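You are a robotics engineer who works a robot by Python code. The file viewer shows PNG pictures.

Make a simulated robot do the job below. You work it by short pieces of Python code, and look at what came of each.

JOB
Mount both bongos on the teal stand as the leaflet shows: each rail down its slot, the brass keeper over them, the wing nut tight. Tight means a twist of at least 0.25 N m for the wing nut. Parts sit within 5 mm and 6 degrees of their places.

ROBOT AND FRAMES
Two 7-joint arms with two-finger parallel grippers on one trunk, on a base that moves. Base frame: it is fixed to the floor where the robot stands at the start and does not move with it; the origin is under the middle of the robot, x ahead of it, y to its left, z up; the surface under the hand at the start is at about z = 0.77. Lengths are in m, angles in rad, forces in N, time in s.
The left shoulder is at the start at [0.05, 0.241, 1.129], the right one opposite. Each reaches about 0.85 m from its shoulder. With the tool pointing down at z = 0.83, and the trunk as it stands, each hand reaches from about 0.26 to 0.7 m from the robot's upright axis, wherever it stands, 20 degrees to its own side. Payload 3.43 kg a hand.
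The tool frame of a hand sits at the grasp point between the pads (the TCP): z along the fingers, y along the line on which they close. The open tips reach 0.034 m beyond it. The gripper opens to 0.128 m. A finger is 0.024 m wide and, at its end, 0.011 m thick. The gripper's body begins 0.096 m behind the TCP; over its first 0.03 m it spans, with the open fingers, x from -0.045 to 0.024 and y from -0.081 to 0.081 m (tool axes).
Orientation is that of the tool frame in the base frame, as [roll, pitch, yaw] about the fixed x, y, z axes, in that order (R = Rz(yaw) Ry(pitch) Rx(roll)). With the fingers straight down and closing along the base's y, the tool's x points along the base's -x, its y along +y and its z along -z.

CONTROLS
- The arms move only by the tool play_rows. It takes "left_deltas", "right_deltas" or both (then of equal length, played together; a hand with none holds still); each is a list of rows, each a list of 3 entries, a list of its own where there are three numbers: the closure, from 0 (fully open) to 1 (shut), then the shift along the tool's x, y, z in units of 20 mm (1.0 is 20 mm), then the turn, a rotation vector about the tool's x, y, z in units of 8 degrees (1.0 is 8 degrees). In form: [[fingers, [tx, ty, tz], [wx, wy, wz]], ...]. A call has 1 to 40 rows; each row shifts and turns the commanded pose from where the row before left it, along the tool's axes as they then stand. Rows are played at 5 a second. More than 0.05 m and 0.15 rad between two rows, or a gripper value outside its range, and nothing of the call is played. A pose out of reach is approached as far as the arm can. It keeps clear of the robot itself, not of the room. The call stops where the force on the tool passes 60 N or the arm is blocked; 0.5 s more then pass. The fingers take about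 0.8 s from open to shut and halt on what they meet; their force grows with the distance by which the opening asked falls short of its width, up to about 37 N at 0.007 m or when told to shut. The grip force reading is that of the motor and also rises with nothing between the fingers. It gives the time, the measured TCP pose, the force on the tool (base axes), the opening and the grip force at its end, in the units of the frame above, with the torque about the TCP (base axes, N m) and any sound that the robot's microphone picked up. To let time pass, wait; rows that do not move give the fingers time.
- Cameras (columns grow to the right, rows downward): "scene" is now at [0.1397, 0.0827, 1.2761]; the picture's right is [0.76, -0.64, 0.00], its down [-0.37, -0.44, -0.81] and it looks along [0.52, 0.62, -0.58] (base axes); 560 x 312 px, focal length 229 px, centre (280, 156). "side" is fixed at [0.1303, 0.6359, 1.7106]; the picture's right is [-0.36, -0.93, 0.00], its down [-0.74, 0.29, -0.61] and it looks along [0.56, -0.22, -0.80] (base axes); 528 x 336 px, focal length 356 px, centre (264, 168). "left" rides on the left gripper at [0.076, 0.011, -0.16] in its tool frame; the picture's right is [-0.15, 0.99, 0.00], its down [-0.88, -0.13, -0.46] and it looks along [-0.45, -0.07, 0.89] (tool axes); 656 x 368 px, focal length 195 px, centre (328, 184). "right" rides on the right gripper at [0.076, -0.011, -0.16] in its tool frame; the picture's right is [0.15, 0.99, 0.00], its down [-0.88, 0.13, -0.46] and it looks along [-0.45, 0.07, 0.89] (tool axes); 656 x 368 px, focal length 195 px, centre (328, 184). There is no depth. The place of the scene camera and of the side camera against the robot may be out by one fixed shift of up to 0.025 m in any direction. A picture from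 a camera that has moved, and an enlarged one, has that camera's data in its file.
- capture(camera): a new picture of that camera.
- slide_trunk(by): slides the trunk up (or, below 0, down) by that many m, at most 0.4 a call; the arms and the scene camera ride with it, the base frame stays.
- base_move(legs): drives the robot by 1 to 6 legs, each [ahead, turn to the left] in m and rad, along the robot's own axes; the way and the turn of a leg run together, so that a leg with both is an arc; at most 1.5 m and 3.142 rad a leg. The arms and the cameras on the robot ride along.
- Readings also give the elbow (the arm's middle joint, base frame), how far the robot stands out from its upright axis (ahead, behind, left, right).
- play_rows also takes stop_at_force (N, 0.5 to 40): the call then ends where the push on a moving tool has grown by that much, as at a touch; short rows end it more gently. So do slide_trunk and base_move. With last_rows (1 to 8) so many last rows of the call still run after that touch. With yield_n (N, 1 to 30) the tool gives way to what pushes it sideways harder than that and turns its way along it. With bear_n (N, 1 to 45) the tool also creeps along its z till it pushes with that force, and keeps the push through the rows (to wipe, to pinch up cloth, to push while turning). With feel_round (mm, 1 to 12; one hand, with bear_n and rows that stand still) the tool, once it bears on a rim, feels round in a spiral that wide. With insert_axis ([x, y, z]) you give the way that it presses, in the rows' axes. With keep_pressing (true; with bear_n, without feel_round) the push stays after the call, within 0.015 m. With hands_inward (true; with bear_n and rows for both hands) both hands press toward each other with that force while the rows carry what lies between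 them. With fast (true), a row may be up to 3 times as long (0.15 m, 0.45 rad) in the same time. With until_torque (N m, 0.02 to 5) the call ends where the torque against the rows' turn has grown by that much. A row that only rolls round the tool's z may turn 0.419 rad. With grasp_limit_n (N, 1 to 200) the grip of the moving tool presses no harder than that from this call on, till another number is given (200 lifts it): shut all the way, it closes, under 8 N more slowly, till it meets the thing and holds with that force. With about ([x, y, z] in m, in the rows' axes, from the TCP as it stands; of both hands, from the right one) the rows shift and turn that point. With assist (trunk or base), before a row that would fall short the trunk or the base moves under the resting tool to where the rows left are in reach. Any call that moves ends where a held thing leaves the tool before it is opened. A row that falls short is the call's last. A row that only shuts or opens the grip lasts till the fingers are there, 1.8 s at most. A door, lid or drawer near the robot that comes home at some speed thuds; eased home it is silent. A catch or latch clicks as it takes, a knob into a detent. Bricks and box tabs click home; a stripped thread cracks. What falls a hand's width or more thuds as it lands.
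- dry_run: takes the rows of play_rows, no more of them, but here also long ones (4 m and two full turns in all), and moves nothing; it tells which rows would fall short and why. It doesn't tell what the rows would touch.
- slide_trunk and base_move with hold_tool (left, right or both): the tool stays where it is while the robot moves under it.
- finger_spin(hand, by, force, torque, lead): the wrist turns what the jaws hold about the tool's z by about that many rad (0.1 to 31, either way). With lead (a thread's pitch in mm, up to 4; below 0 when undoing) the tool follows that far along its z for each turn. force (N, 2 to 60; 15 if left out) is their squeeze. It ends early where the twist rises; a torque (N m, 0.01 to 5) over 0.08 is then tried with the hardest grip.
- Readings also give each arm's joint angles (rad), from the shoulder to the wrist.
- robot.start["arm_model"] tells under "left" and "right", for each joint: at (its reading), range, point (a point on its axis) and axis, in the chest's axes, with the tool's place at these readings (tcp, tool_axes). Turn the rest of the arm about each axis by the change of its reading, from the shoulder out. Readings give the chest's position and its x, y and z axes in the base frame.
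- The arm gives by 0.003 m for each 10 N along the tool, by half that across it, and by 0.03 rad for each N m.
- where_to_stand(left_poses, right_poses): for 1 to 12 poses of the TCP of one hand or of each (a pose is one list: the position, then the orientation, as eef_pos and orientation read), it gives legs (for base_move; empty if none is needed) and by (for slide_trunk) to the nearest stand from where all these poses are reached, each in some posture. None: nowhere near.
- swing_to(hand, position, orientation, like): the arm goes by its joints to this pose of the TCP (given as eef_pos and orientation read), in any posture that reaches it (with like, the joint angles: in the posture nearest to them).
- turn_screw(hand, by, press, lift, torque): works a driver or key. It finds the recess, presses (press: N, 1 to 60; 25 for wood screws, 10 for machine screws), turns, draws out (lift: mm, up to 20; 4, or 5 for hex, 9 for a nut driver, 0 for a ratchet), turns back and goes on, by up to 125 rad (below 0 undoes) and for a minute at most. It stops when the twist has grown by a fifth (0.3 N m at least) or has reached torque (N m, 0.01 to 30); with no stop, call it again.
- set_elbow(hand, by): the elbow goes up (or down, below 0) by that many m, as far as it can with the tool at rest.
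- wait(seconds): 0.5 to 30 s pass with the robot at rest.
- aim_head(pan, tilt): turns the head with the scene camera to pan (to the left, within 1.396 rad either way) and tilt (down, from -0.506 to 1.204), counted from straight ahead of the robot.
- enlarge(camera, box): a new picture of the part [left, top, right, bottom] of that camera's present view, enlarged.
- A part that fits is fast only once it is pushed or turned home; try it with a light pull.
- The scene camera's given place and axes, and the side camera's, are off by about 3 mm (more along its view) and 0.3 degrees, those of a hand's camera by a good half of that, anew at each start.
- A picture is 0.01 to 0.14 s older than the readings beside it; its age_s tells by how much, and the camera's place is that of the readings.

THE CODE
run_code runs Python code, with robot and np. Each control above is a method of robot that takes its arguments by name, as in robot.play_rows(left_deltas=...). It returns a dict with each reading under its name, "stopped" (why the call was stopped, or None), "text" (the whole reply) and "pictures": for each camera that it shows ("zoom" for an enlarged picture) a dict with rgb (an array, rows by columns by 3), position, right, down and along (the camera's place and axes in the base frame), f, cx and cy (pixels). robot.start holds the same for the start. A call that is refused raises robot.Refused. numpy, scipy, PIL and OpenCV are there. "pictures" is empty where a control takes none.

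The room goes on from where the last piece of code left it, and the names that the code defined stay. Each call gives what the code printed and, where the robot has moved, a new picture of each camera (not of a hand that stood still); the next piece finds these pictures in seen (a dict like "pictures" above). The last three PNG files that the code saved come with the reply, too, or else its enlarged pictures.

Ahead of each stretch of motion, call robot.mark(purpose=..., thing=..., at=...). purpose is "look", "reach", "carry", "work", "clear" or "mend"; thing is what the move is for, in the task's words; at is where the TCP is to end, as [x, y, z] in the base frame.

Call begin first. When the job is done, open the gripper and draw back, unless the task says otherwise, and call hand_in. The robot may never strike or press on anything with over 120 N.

Request:
begin()

```text
The code runs in /workdir/runs/start0.
time: 0.0
left_eef_pos: [0.3797, 0.4159, 1.1]
left_orientation: [-3.141, 0.001, -3.14]
left_force: [-0.8, -0.1, 0.0]
left_wrist_torque: [0.02, 0.04, 0.02]
left_gripper_width: 0.1278
left_grip_force: 0.0
left_joint angles: [-0.161, 2.114, 0.421, 1.731, 2.138, -1.686, 0.356]
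left_elbow: [0.0944, 0.5027, 1.2898]
right_eef_pos: [0.4402, 0.0058, 1.0882]
right_orientation: [3.139, 0.0, 3.141]
right_force: [0.5, 0.6, 0.1]
right_wrist_torque: [0.0, -0.03, 0.03]
right_gripper_width: 0.1283
right_grip_force: 0.1
right_joint angles: [1.761, 0.093, -1.176, 1.347, 1.677, -2.011, 1.318]
right_elbow: [0.3515, -0.2503, 1.1965]
trunk travel left (down, up): [-0.3, 0.101]
robot x, y, heading: [0.0026, 0.0027, -0.002]
stands out: [0.485, 0.28, 0.573, 0.319]
chest position: [0.0004, -0.0005, 1.1292]
chest axes: [[1.0, 0.0, 0.0], [0.0, 1.0, 0.0], [0.0, 0.0, 1.0]]
head pan, tilt: [0.871, 0.62]
at 0 s; pictures: scene, right, left, side
```

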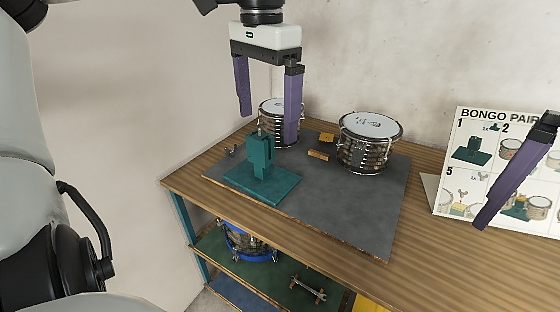

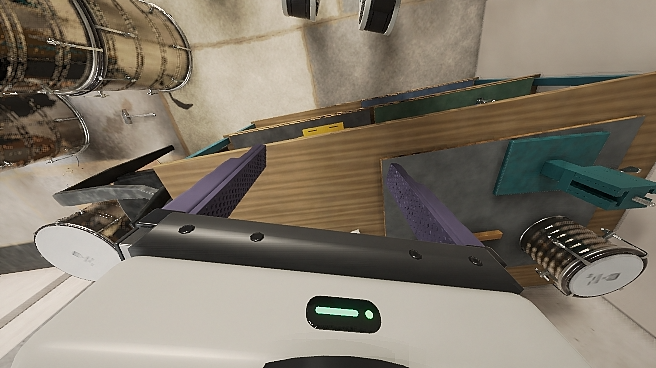

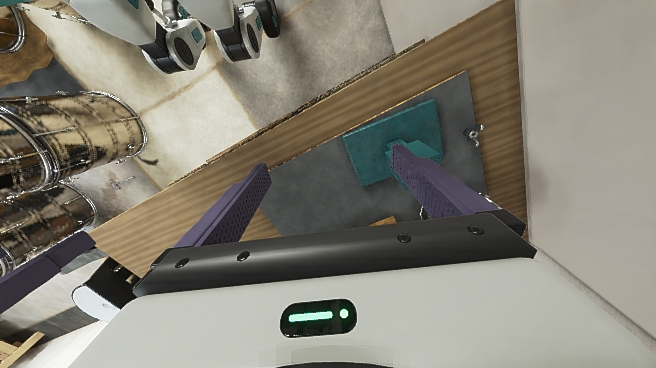

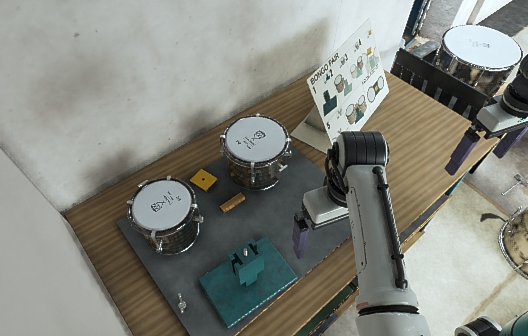

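```python
import numpy as np
from PIL import Image
import cv2
print(robot.start.keys())
for k,v in robot.start['pictures'].items():
    print(k,{a:(b if a!='rgb' else b.shape) for a,b in v.items()})
print(robot.start['arm_model'])
def save(p,name,scale=1):
    im=Image.fromarray(np.asarray(p['rgb']).astype(np.uint8))
    if scale!=1: im=im.resize((int(im.width*scale),int(im.height*scale)),Image.LANCZOS)
    im.save(name)
r=robot.enlarge(camera='side',box=[295,10,400,150]); z1=r['pictures']['zoom']; save(z1,'a.png')
print({a:(b if a!='rgb' else b.shape) for a,b in z1.items()})
r=robot.enlarge(camera='scene',box=[420,95,560,245]); z2=r['pictures']['zoom']; save(z2,'b.png')
r=robot.enlarge(camera='side',box=[110,100,320,336]); z3=r['pictures']['zoom']; save(z3,'c.png')
```

```text
dict_keys(['stopped', 'text', 'time', 'left_eef_pos', 'left_orientation', 'left_force', 'left_wrist_torque', 'left_gripper_width', 'left_grip_force', 'left_joint angles', 'left_elbow', 'right_eef_pos', 'right_orientation', 'right_force', 'right_wrist_torque', 'right_gripper_width', 'right_grip_force', 'right_joint angles', 'right_elbow', 'trunk travel left (down, up)', 'robot x, y, heading', 'stands out', 'chest position', 'chest axes', 'head pan, tilt', 'pictures', 'arm_model'])
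scene {'position': array([0.1397, 0.0827, 1.2761]), 'right': array([ 0.7647, -0.6444,  0.    ]), 'down': array([-0.3737, -0.4435, -0.8146]), 'along': array([ 0.5249,  0.6229, -0.58  ]), 'f': 228.7, 'cx': 280.0, 'cy': 156.0, 'age_s': 0.045, 'rgb': (312, 560, 3)}
right {'position': array([ 0.3641, -0.0058,  1.2475]), 'right': array([-1.448e-01,  9.894e-01,  9.000e-04]), 'down': array([0.8801, 0.1284, 0.4572]), 'along': array([ 0.4523,  0.0671, -0.8893]), 'f': 194.6, 'cx': 328.0, 'cy': 184.0, 'age_s': 0.022, 'rgb': (368, 656, 3)}
left {'position': array([0.3036, 0.427 , 1.2591]), 'right': array([0.1445, 0.9895, 0.002 ]), 'down': array([ 0.8806, -0.1295,  0.4558]), 'along': array([ 0.4513, -0.0641, -0.89  ]), 'f': 194.6, 'cx': 328.0, 'cy': 184.0, 'age_s': 0.051, 'rgb': (368, 656, 3)}
side {'position': array([0.1303, 0.6359, 1.7106]), 'right': array([-0.3632, -0.9317,  0.    ]), 'down': array([-0.7416,  0.289 , -0.6054]), 'along': array([ 0.5641, -0.2199, -0.7959]), 'f': 356.1, 'cx': 264.0, 'cy': 168.0, 'age_s': 0.043, 'rgb': (336, 528, 3)}
{'left': {'at': [-0.16022, 2.11272, 0.42115, 1.73154, 2.1389, -1.68669, 0.3564], 'range': [[-1.15192, 2.96706], [-0.40143, 2.56563], [-2.56563, 2.56563], [0.03491, 2.51327], [-2.86234, 2.86234], [-2.00713, 2.00713], [-3.00197, 3.00197]], 'point': [[0.05, 0.1767, 0.0], [0.05, 0.2411, 0.0], [0.0577, 0.3208, 0.0474], [0.0946, 0.5025, 0.1619], [0.1887, 0.4856, 0.1837], [0.3787, 0.4152, 0.2074], [0.3788, 0.4152, 0.1524]], 'axis': [[0.0, -1.0, 0.0], [0.9872, 0.0, -0.1595], [-0.0823, -0.8567, -0.5092], [0.2788, 0.4708, -0.8371], [-0.9313, 0.3452, -0.116], [-0.3475, -0.9377, -0.0003], [-0.0005, -0.0002, 1.0]], 'slides': [False, False, False, False, False, False, False], 'tcp': [0.3788, 0.4152, -0.0286], 'tool_axes': [[-1.0, -0.0014, -0.0005], [-0.0014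, 1.0, 0.0002], [0.0005, 0.0002, -1.0]]}, 'right': {'at': [1.76121, 0.09215, -1.17653, 1.34757, 1.67796, -2.0101, 1.31737], 'range': [[-1.15192, 2.96706], [-0.40143, 2.56563], [-2.56563, 2.56563], [0.03491, 2.51327], [-2.86234, 2.86234], [-2.00713, 2.00713], [-3.00197, 3.00197]], 'point': [[0.05, -0.1768, 0.0], [0.05, -0.2412, 0.0], [0.1409, -0.2497, 0.0175], [0.3533, -0.2513, 0.0663], [0.3941, -0.1731, 0.109], [0.4404, 0.0057, 0.1958], [0.4404, 0.0057, 0.1408]], 'axis': [[0.0, -1.0, 0.0], [0.1892, 0.0, -0.9819], [0.9778, -0.0921, 0.1884], [-0.2095, -0.3825, 0.8999], [0.2269, 0.8762, 0.4252], [0.9681, -0.2507, 0.0], [0.0, 0.0, -1.0]], 'slides': [False, False, False, False, False, False, False], 'tcp': [0.4404, 0.0057, -0.0402], 'tool_axes': [[-1.0, 0.0001, 0.0], [0.0001, 1.0, 0.0], [0.0, 0.0, -1.0]]}}
{'position': array([0.1303, 0.6359, 1.7106]), 'right': array([-0.3632, -0.9317,  0.    ]), 'down': array([-0.7416,  0.289 , -0.6054]), 'along': array([ 0.5641, -0.2199, -0.7959]), 'f': 854.7, 'cx': 63.6, 'cy': 379.2, 'age_s': 0.043, 'rgb': (336, 528, 3)}
at 0 s; pictures: a.png, b.png, c.png
```

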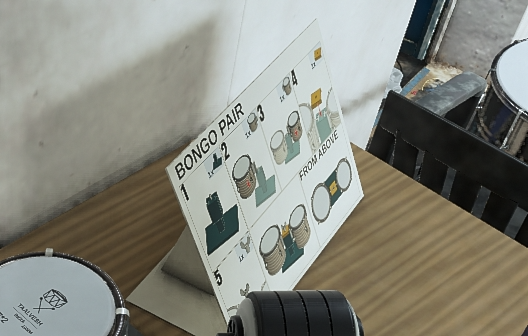

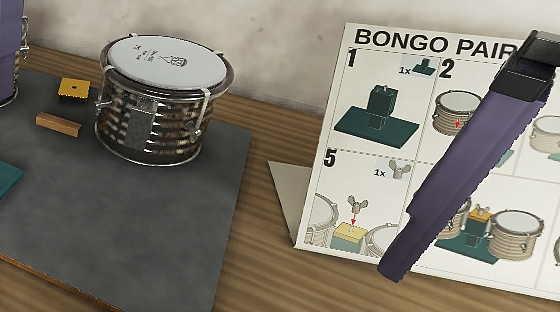

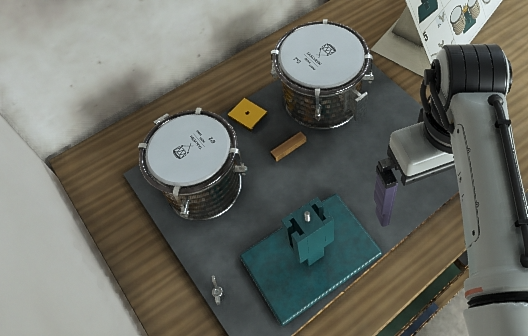

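```python
def zoom(cam,box,name=None,scale=2):
    r=robot.enlarge(camera=cam,box=box); z=r['pictures']['zoom']
    if name: save(z,name,scale)
    return z
za=zoom('side',[305,20,393,76],'a.png')
zb=zoom('side',[305,55,393,111],'b.png')
zc=zoom('side',[305,90,393,146],'c.png')
```

```text
at 0 s; pictures: a.png, b.png, c.png
```

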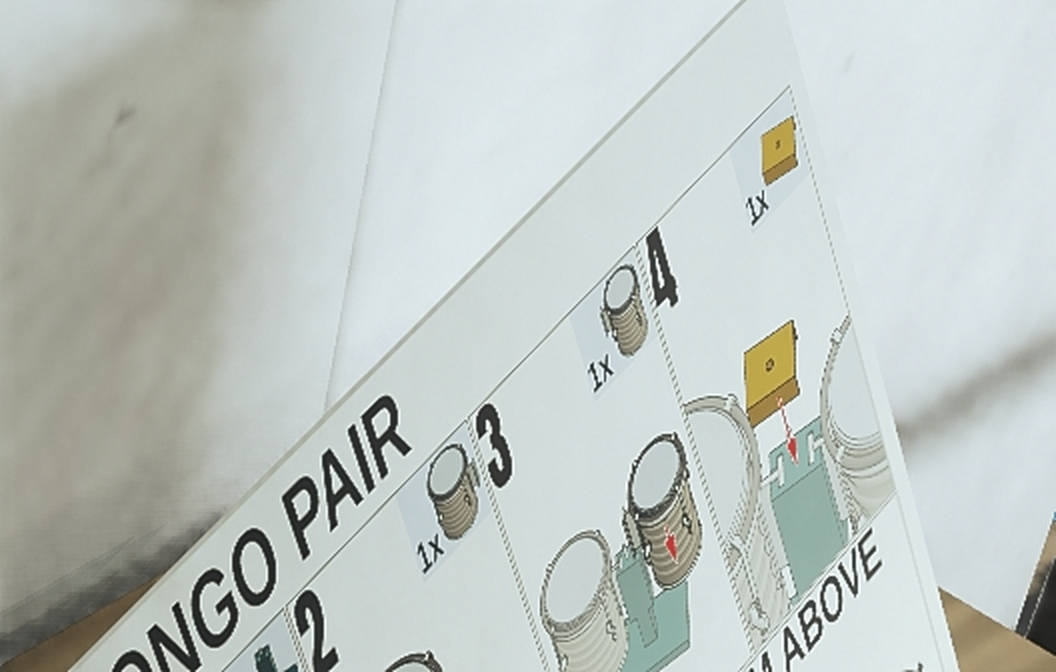

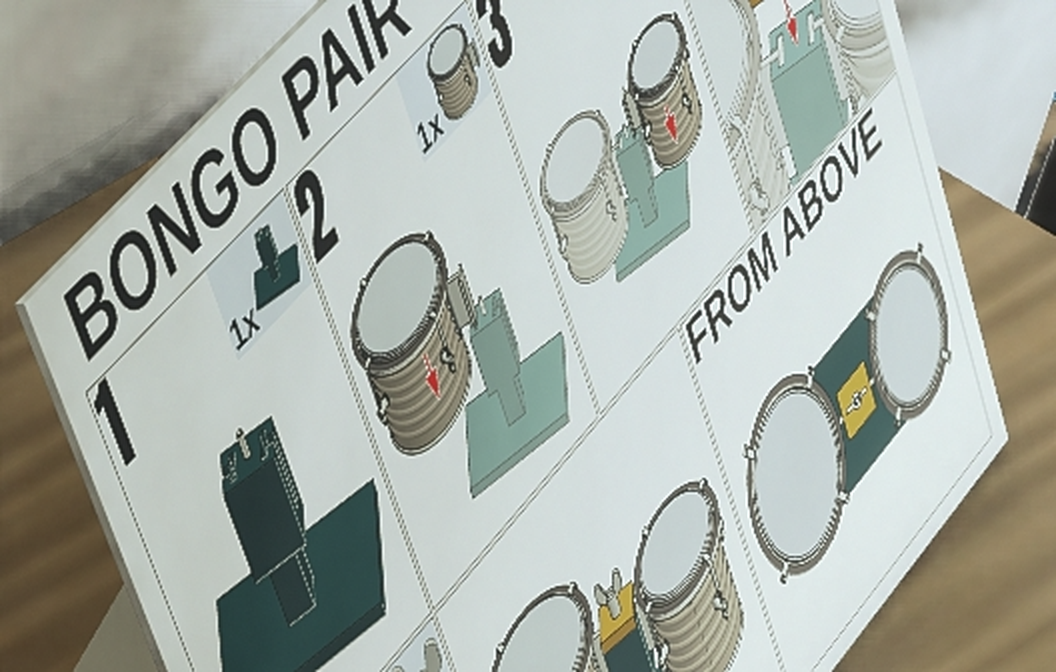

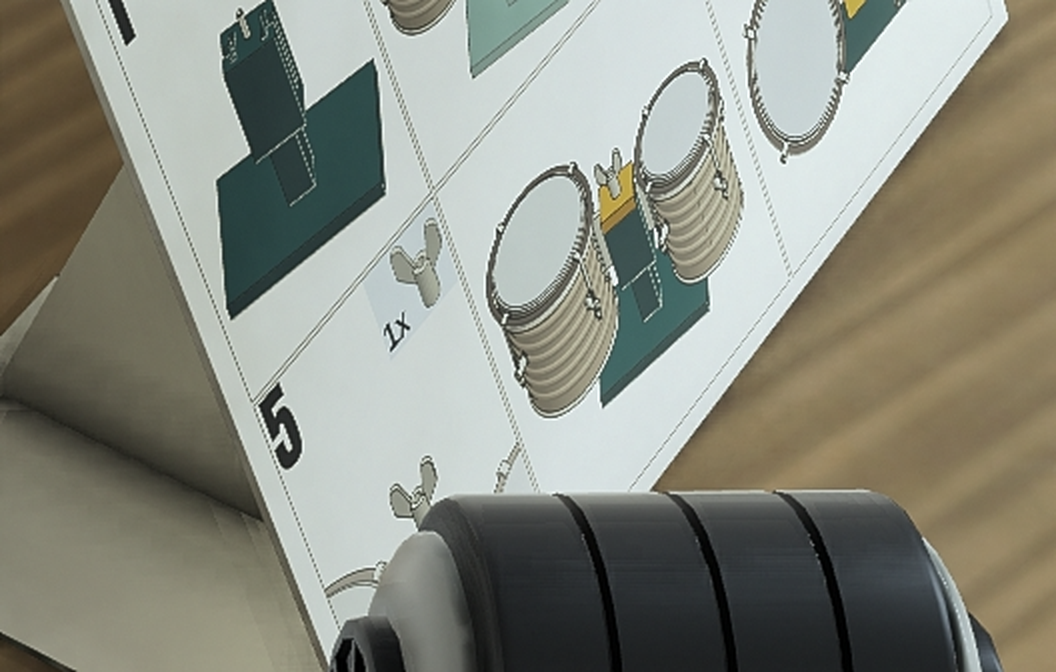

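```python
zs=zoom('side',[195,235,305,305],'a.png')
zb1=zoom('side',[105,170,237,254],'b.png')
zb2=zoom('side',[185,110,317,214],'c.png')
```

```text
at 0 s; pictures: a.png, b.png, c.png
```

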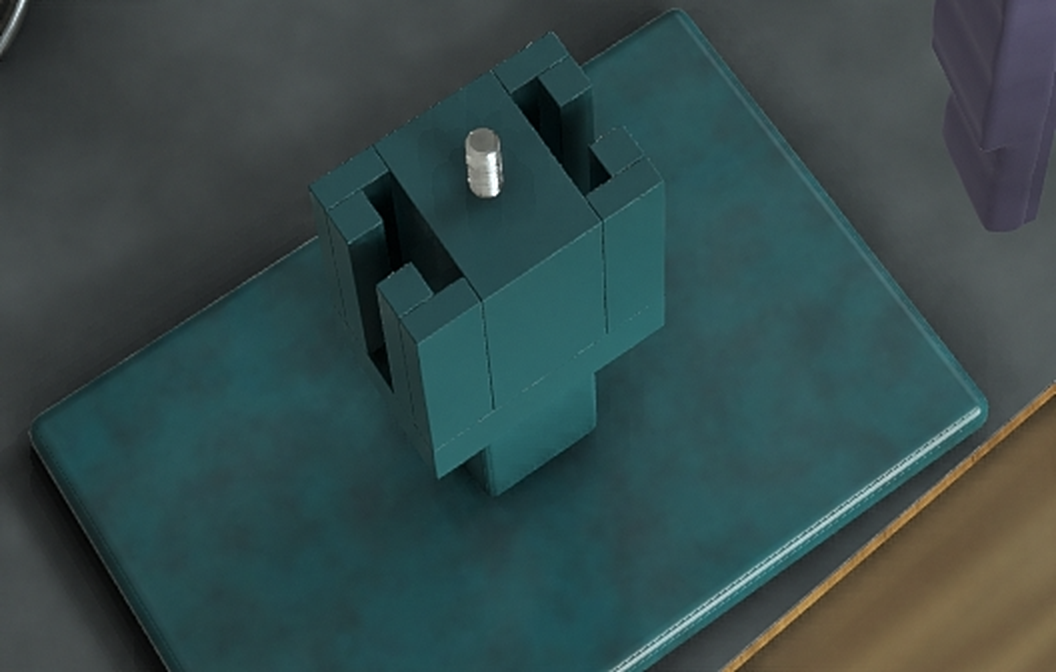

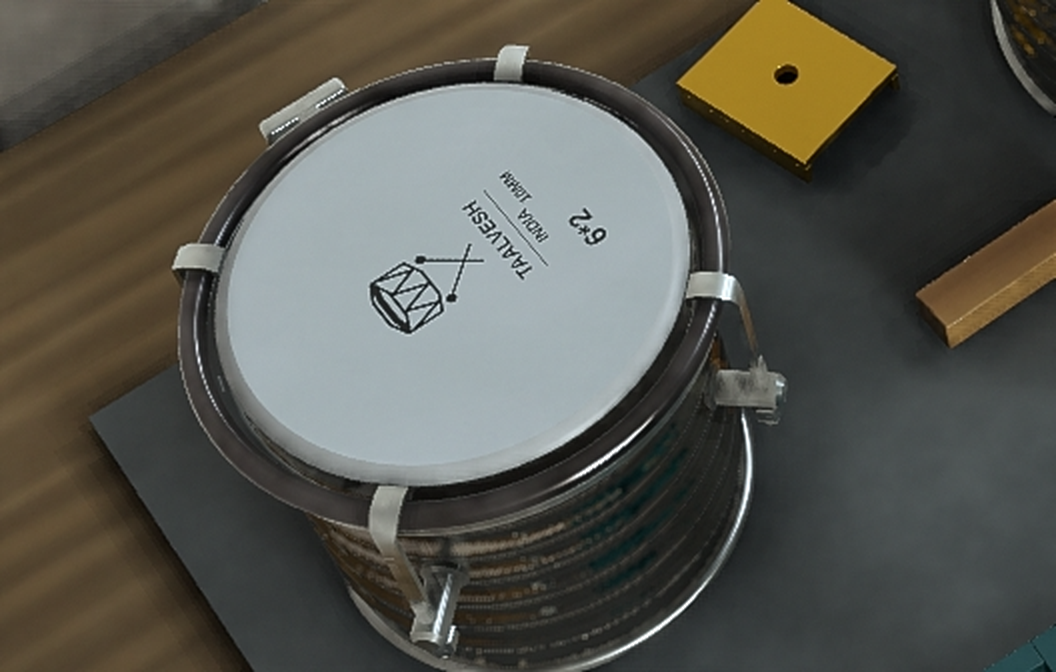

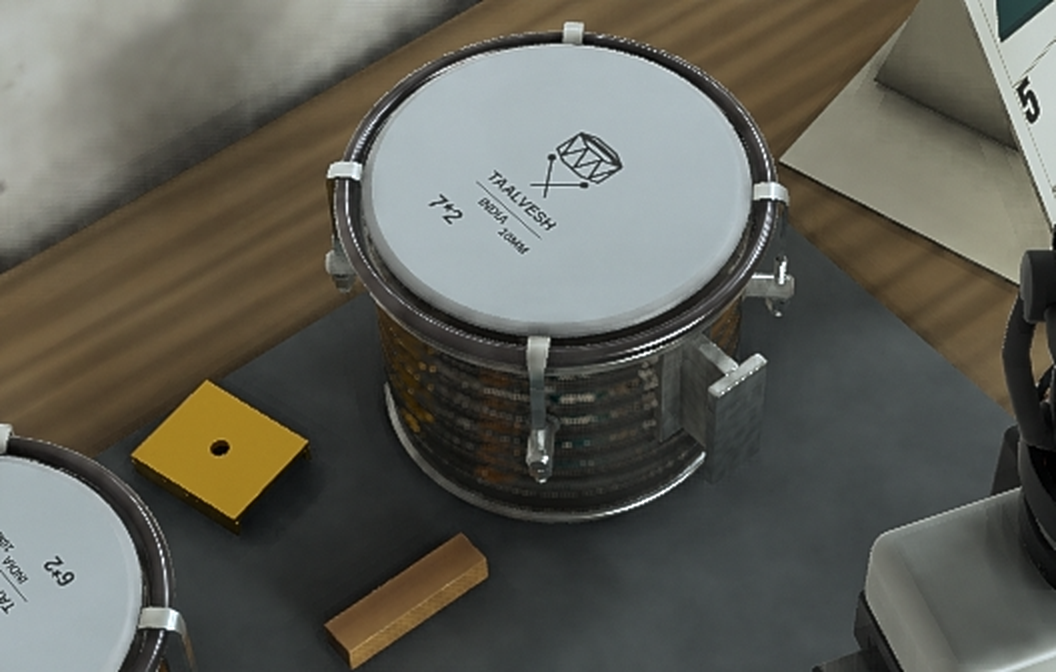

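```python
zs_s=zoom('scene',[195,120,335,210],'a.png')
zb1_s=zoom('scene',[230,90,340,155],'b.png')
zb2_s=zoom('scene',[295,105,425,180],'c.png')
```

```text
at 0 s; pictures: a.png, b.png, c.png
```

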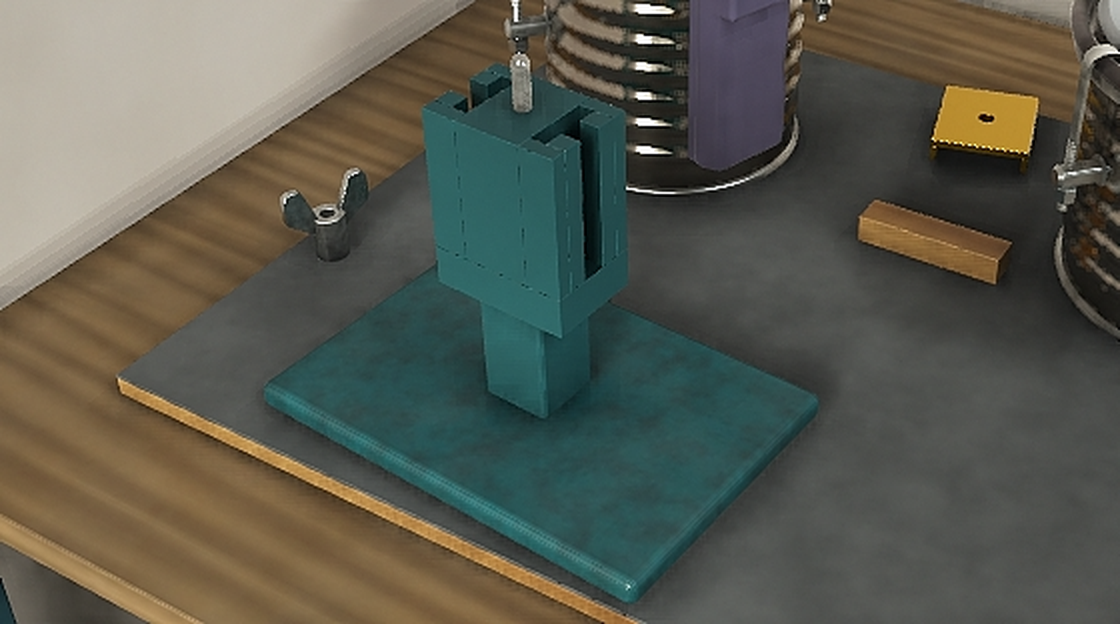

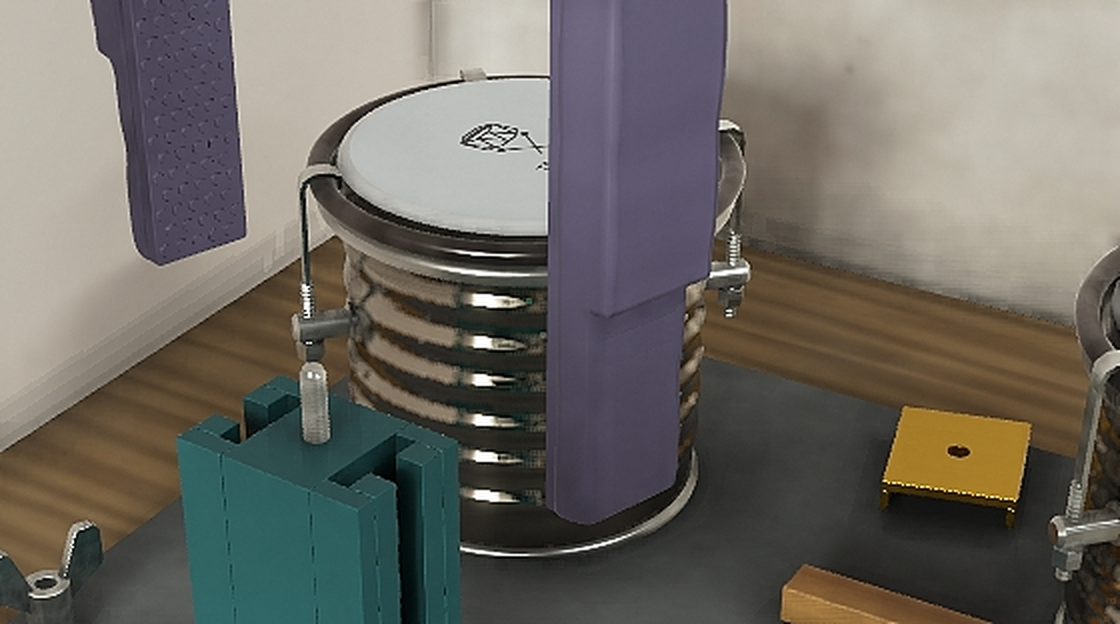

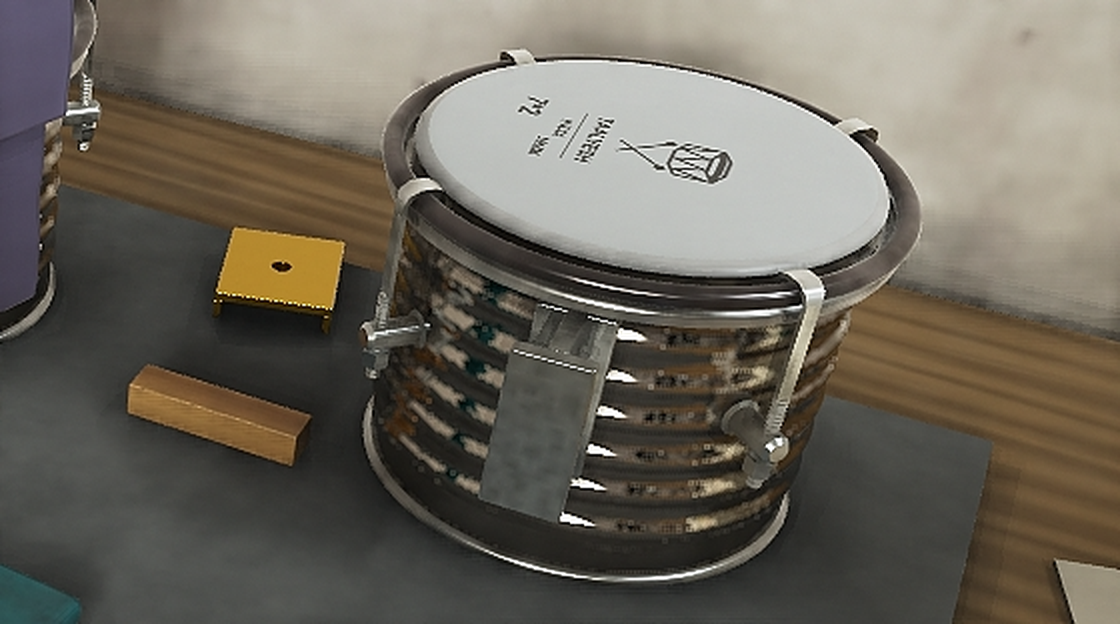

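```python
def ray(p,u,v,s=1):
    u=(u+0.5)/s-0.5 if s!=1 else u; v=(v+0.5)/s-0.5 if s!=1 else v
    d=np.array(p['along'])+np.array(p['right'])*(u+0.5-p['cx'])/p['f']+np.array(p['down'])*(v+0.5-p['cy'])/p['f']
    return np.array(p['position'],float),d/np.linalg.norm(d)
def onz(p,u,v,z,s=1):
    o,d=ray(p,u,v,s); return o+d*(z-o[2])/d[2]
def proj(p,X,s=1):
    X=np.atleast_2d(X)-np.array(p['position'])
    w=X@np.array(p['along'])
    u=p['cx']+p['f']*(X@np.array(p['right']))/w; v=p['cy']+p['f']*(X@np.array(p['down']))/w
    return np.stack([u*s-0.5,v*s-0.5],-1)
def tri(*rays):
    A=np.zeros((3,3));b=np.zeros(3)
    for o,d in rays:
        M=np.eye(3)-np.outer(d,d);A+=M;b+=M@o
    X=np.linalg.solve(A,b)
    return X,[float(np.linalg.norm(np.cross(X-o,d))) for o,d in rays]
np.set_printoptions(precision=4,suppress=True)
pairs={'stud top':((483,139),(520,58)),'stud base':((486,190),(523,108)),
'top corner front-left':((421,345),(424,108)),'top corner front-right':((664,181),(556,157)),
'top back-right':((552,32),(627,113)),'top back-left':((309,187),(497,65)),
'base FR':((985,405),(633,588)),'base BR':((680,10),(818,398)),
'block bottom FL':((438,479),(439,281)),'block bottom FR':((665,325),(561,338))}
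for k,(a,b) in pairs.items():
    X,e=tri(ray(zs,*a,2),ray(zs_s,*b,2)); print(k,X,np.round(e,4))
# rectify the leaflet
zl=zoom('side',[290,14,400,156])
save(zl,'a.png',2)
print({a:b for a,b in zl.items() if a!='rgb'})
```

```text
stud top [0.4592 0.5523 0.968 ] [0.0005 0.0005]
stud base [0.4585 0.5529 0.9441] [0.0016 0.0016]
top corner front-left [0.4279 0.5797 0.9439] [0.0013 0.0013]
top corner front-right [0.4451 0.5127 0.945 ] [0.0018 0.0018]
top back-right [0.4911 0.5242 0.9427] [0.0008 0.0008]
top back-left [0.4741 0.5921 0.9427] [0.0006 0.0006]
base FR [0.4148 0.4301 0.7914] [0.0014 0.0014]
base BR [0.5546 0.4648 0.7923] [0.0008 0.0008]
block bottom FL [0.4275 0.5806 0.8549] [0.001 0.001]
block bottom FR [0.4441 0.5128 0.8553] [0.0011 0.0011]
{'position': array([0.1303, 0.6359, 1.7106]), 'right': array([-0.3632, -0.9317,  0.    ]), 'down': array([-0.7416,  0.289 , -0.6054]), 'along': array([ 0.5641, -0.2199, -0.7959]), 'f': 842.6, 'cx': 72.3, 'cy': 364.4, 'age_s': 0.043}
at 0 s; pictures: a.png
```

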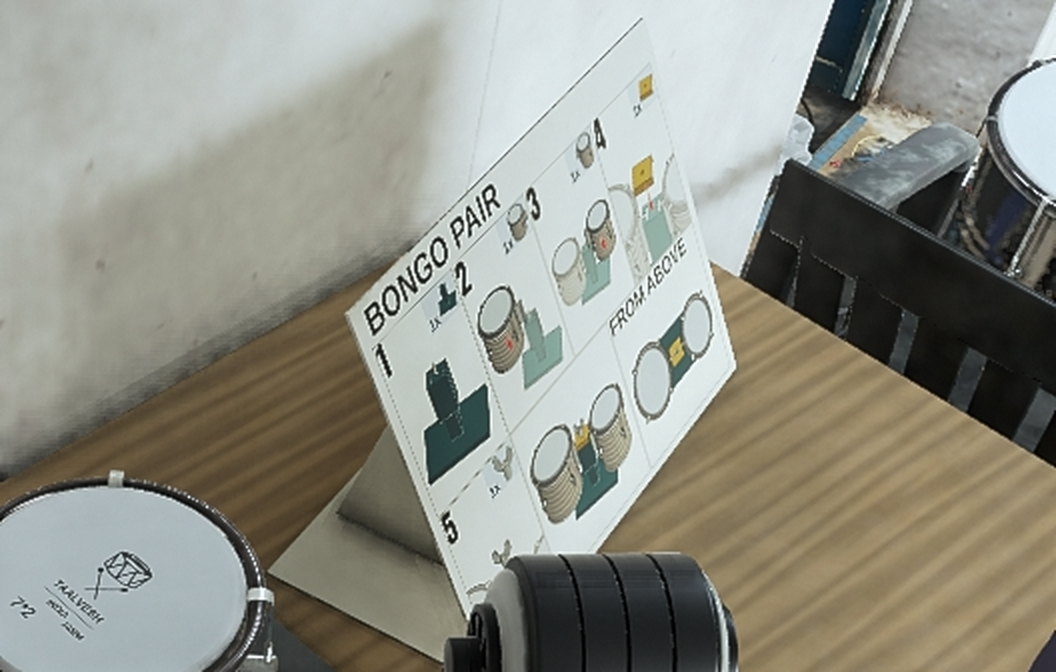

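```python
TL,e=tri(ray(zl,346,313,2),ray(z2,346,24));print(TL,e)
P1,e=tri(ray(zc,251,402,2),ray(z2,318,148));print(P1,e)
P2,e=tri(ray(zc,432,192,2),ray(z2,415,160));print(P2,e)
P3,e=tri(ray(zb,287,184,2),ray(z2,438,59));print(P3,e)
P4,e=tri(ray(zb,87,388,2),ray(z2,346,45));print(P4,e)
pts=np.array([TL,P1,P2,P3,P4]);c=pts.mean(0);n=np.linalg.svd(pts-c)[2][2];print(n)
def onplane(p,u,v,s,c,n):
    o,d=ray(p,u,v,s);return o+d*((c-o)@n)/(d@n)
TLp=onplane(zl,346,313,2,c,n);TR=onplane(zl,642,17,2,c,n);BR=onplane(zl,736,368,2,c,n)
print(TLp,TR,BR)
def rect(zs_,O,U,V,W,H):
    uu,vv=np.meshgrid(np.linspace(0,1,W),np.linspace(0,1,H))
    X=O+uu[...,None]*U+vv[...,None]*V
    out=np.zeros((H,W,3),np.uint8)
    for z in zs_:
        q=proj(z,X.reshape(-1,3)).reshape(H,W,2).astype(np.float32)
        im=cv2.remap(np.asarray(z['rgb']),q[...,0],q[...,1],cv2.INTER_CUBIC)
        h,w=z['rgb'].shape[:2]
        m=(q[...,0]>1)&(q[...,0]<w-2)&(q[...,1]>1)&(q[...,1]<h-2)
        out[m]=im[m]
    return out
U=TR-TLp;V=BR-TR
W=1700;H=int(W*np.linalg.norm(V)/np.linalg.norm(U))
img=rect([zl,za,zb,zc],TLp,U,V,W,H);Image.fromarray(img).save('a.png')
```

```text
[0.8671 0.2145 1.0317] [0.0013876991122364108, 0.0013876991122363624]
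[0.7961 0.1677 0.8969] [0.004399126699676863, 0.004399126699676896]
[0.8526 0.0815 0.8985] [0.0003871396677357966, 0.0003871396677356936]
[0.9085 0.1165 1.0081] [0.003276630201635867, 0.003276630201635649]
[0.8519 0.2015 1.0122] [0.0018836231768101631, 0.0018836231768102098]
[-0.7188 -0.4633  0.5184]
[0.8647 0.2154 1.0354] [ 1.0907 -0.1341  1.0364] [ 0.958  -0.2111  0.7836]
at 0 s; pictures: a.png
```

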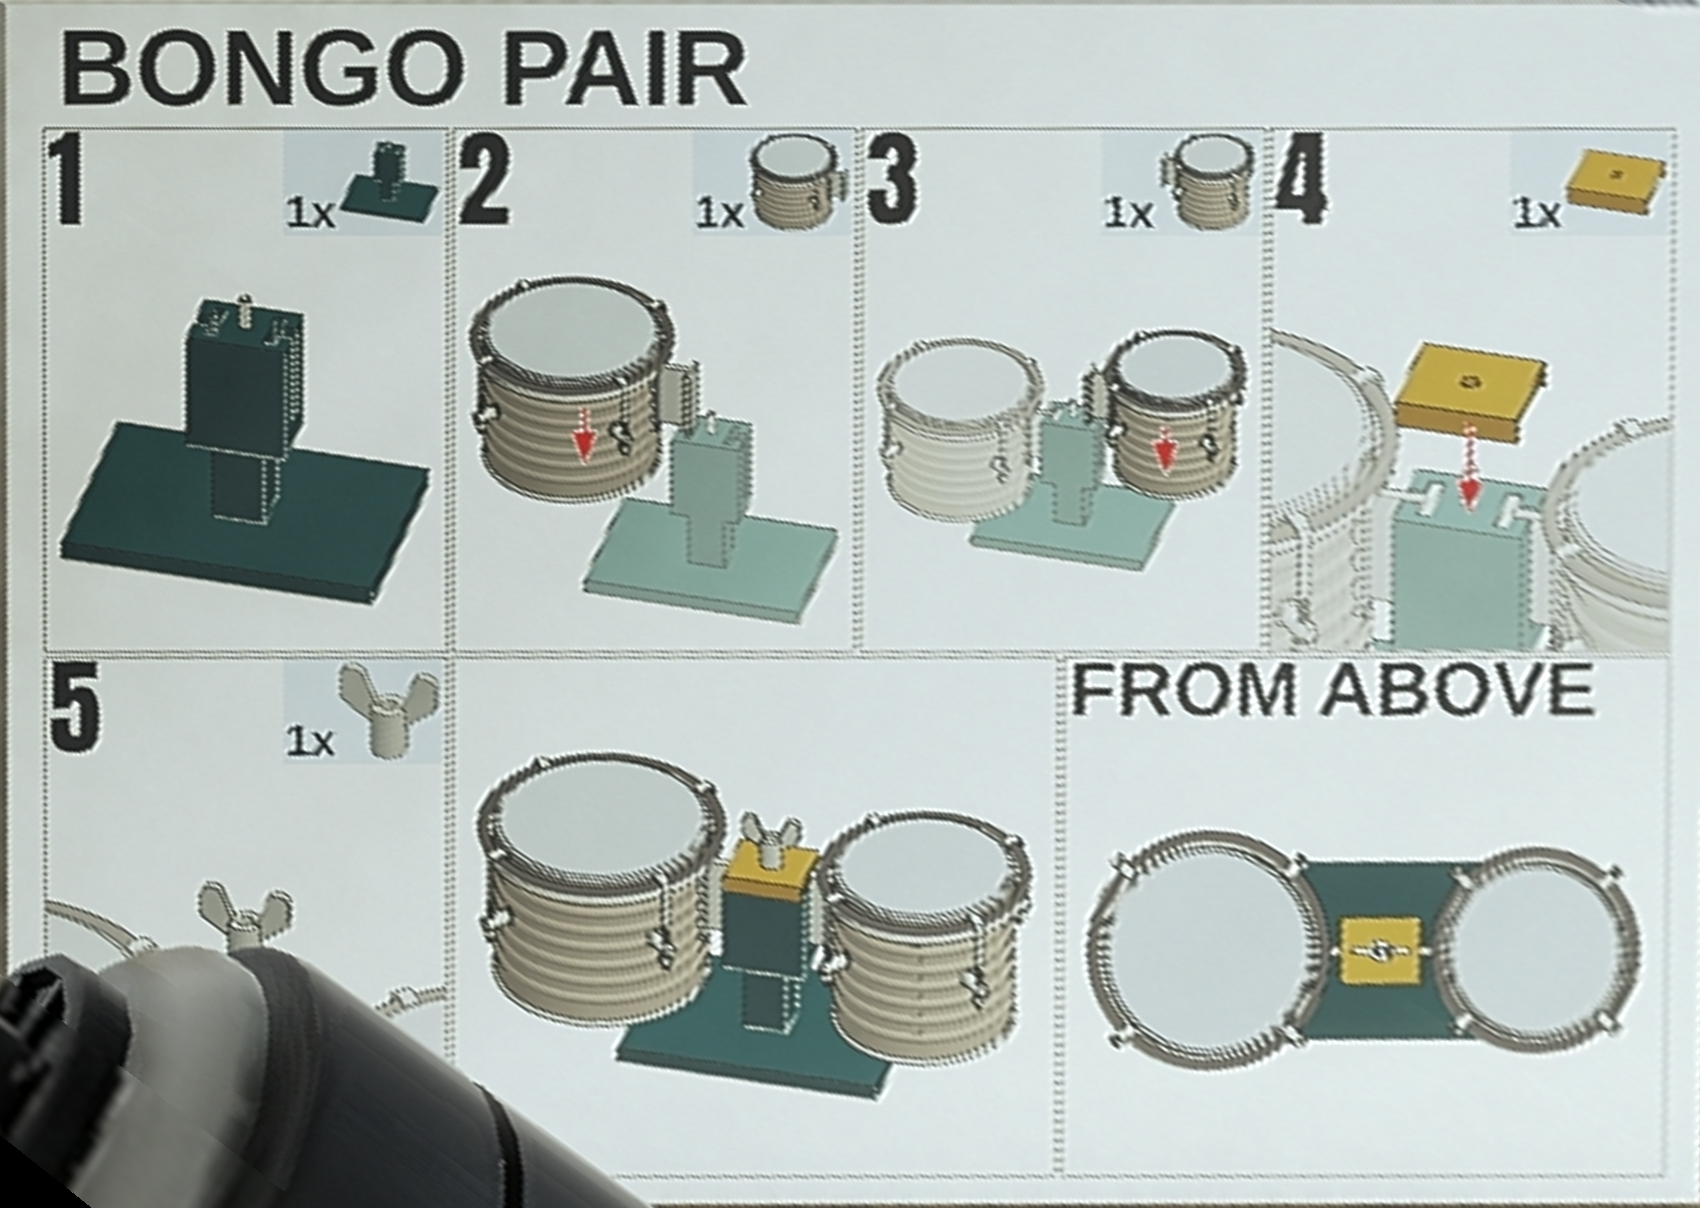

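```python
# large bongo: hooks
pairs={'hookA':((538,341),(420,186)),'hookB':((768,190),(802,276)),'hookC':((573,32),(857,125)),'hookD':((345,170),(517,56)),
'rail top a':((712,393),(513,350)),'rail top b':((765,358),(598,370)),'rail bot a':((710,481),(479,497)),'rail bot b':((758,448),(561,523)),
'lugA':((540,459),(368,336)),'lugB':((790,287),(777,449)),
'keeper hole':((220,448),(282,266)),'k1':((132,456),(233,228)),'k2':((207,380),(346,242)),'k3':((308,443),(333,307)),'k4':((237,519),(215,294)),
'wood1':((325,623),(128,386)),'wood2':((487,560),(311,416))}
for k,(a,b) in pairs.items():
    X,e=tri(ray(zb2,*a,2),ray(zb2_s,*b,2)); print(k,X,np.round(e,4))
pairs={'hookA':((388,492),(320,170)),'hookD':((197,256),(472,74)),'hookC':((511,62),(730,125)),
'lugA':((432,636),(297,327)),'keeper hole':((786,74),(959,451))}
for k,(a,b) in pairs.items():
    X,e=tri(ray(zb1,*a,2),ray(zb1_s,*b,2)); print(k,X,np.round(e,4))
zn=zoom('side',[140,275,228,331],'a.png')
zn_s=zoom('scene',[195,125,288,177],'b.png')
zk_s=zoom('scene',[300,118,393,170],'c.png')
```

```text
hookA [0.7091 0.4446 0.9305] [0.0021 0.0021]
hookB [0.7546 0.3165 0.9307] [0.0004 0.0004]
hookC [0.8821 0.3628 0.9306] [0.0002 0.0002]
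hookD [0.8369 0.4914 0.9292] [0.0008 0.0008]
rail top a [0.6768 0.3757 0.9029] [0.0004 0.0004]
rail top b [0.6847 0.347  0.9054] [0.0001 0.0001]
rail bot a [0.6747 0.375  0.8378] [0.0002 0.0002]
rail bot b [0.6848 0.3464 0.8371] [0.0003 0.0003]
lugA [0.697  0.4496 0.864 ] [0.0004 0.0004]
lugB [0.7478 0.304  0.8651] [0.0004 0.0004]
keeper hole [0.8059 0.5773 0.7963] [0.0003 0.0003]
k1 [0.8168 0.6186 0.796 ] [0. 0.]
k2 [0.8487 0.5722 0.7962] [0.0003 0.0003]
k3 [0.7936 0.5362 0.7967] [0.0009 0.0009]
k4 [0.7622 0.5811 0.7961] [0.0004 0.0004]
wood1 [0.6894 0.5608 0.7891] [0.0064 0.0064]
wood2 [0.6972 0.4765 0.8063] [0.0058 0.0058]
hookA [0.599  0.7407 0.929 ] [0.0018 0.0018]
hookD [0.7075 0.782  0.9277] [0.0005 0.0005]
hookC [0.7493 0.6708 0.9276] [0.0014 0.0014]
lugA [0.5851 0.7456 0.8626] [0.0001 0.0001]
keeper hole [0.8063 0.5776 0.7961] [0.0001 0.0001]
at 0 s; pictures: a.png, b.png, c.png
```

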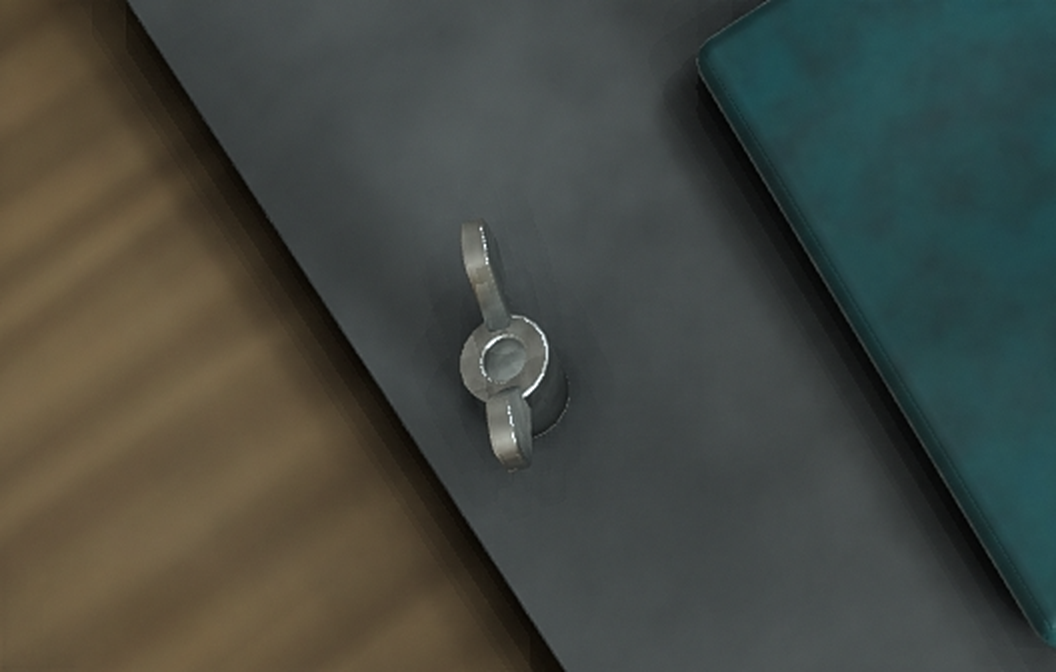

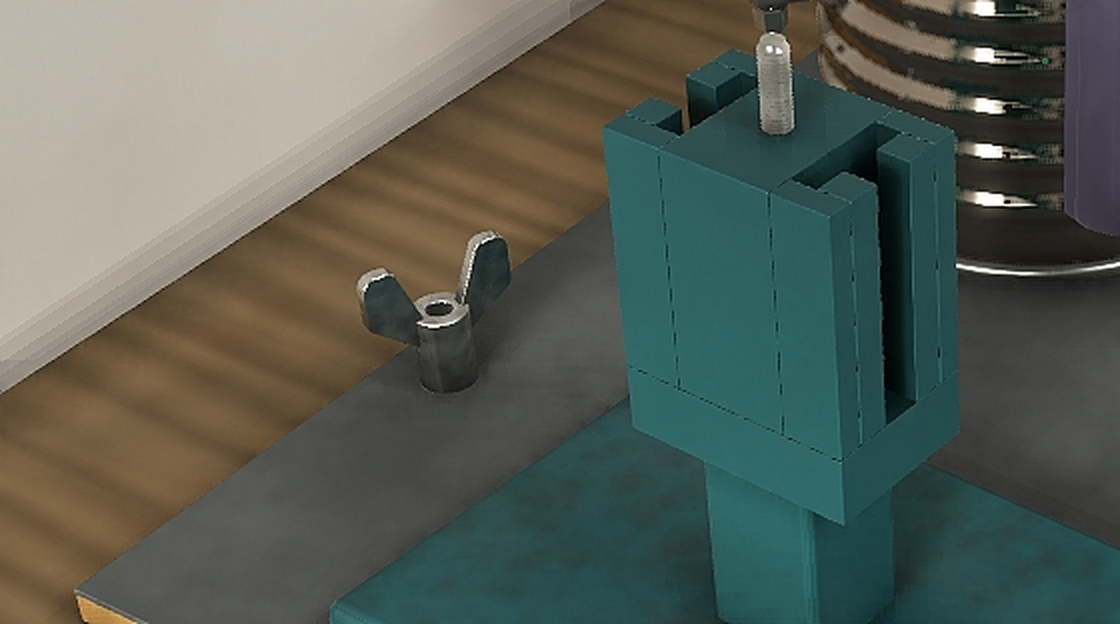

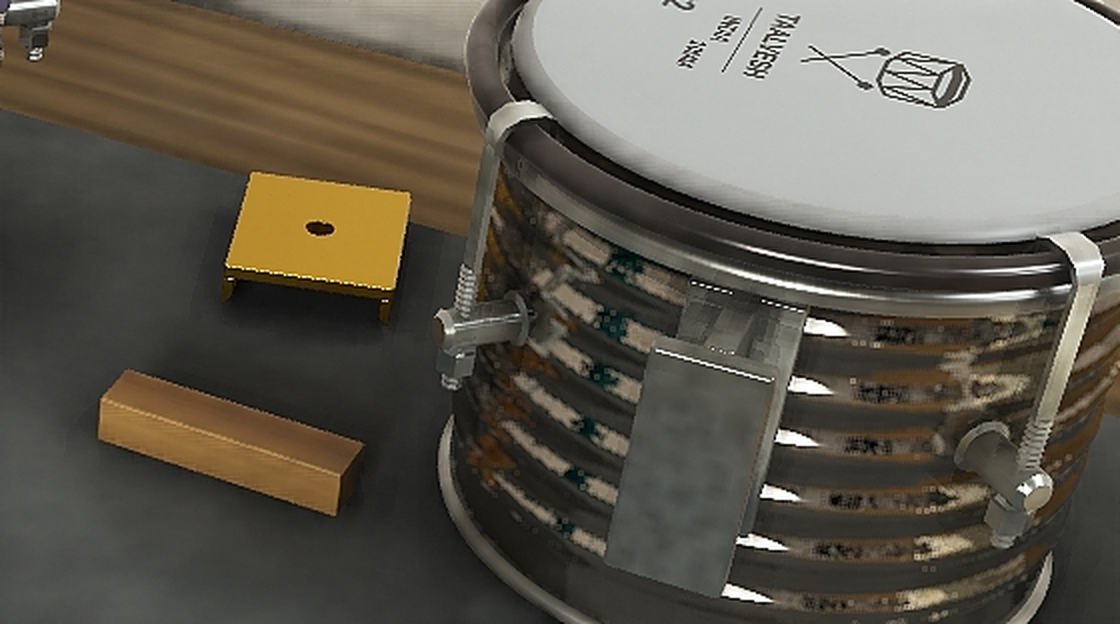

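```python
def topview(ps,c,ang,z,half,px=900,grid=0.01,name=None,halfv=None):
    # picture: up = direction ang, right = ang-90
    halfv=halfv or half
    a=np.array([np.cos(ang),np.sin(ang),0]);r=np.array([np.sin(ang),-np.cos(ang),0])
    C=np.array([c[0],c[1],z])
    W=px;H=int(px*halfv/half)
    img=rect(ps,C-r*half+a*halfv,2*half*r,-2*halfv*a,W,H)
    if grid:
        ov=img.copy()
        for g in np.arange(-int(half/grid),int(half/grid)+1):
            x=int(round((g*grid+half)/(2*half)*(W-1)));cv2.line(ov,(x,0),(x,H),(255,0,0) if g==0 else (255,255,0),1)
        for g in np.arange(-int(halfv/grid),int(halfv/grid)+1):
            y=int(round((g*grid+halfv)/(2*halfv)*(H-1)));cv2.line(ov,(0,y),(W,y),(255,0,0) if g==0 else (255,255,0),1)
        img=cv2.addWeighted(img,0.7,ov,0.3,0)
    if name: Image.fromarray(img).save(name)
    return img
zs6=zoom('side',[202,226,290,282])
topview([zs6],(0.4593,0.5523),np.radians(14.4),0.9435,0.05,1000,0.005,'a.png',0.035)
topview([zn_s],(0.4593,0.5523),np.radians(14.4),0.9435,0.05,1000,0.005,'b.png',0.035)
S0=robot.start['pictures']
topview([S0['side'],z3],(0.5,0.3),0,0.77,0.8,1200,0.1,'c.png',0.7)
```

```text
at 0 s; pictures: a.png, b.png, c.png
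```

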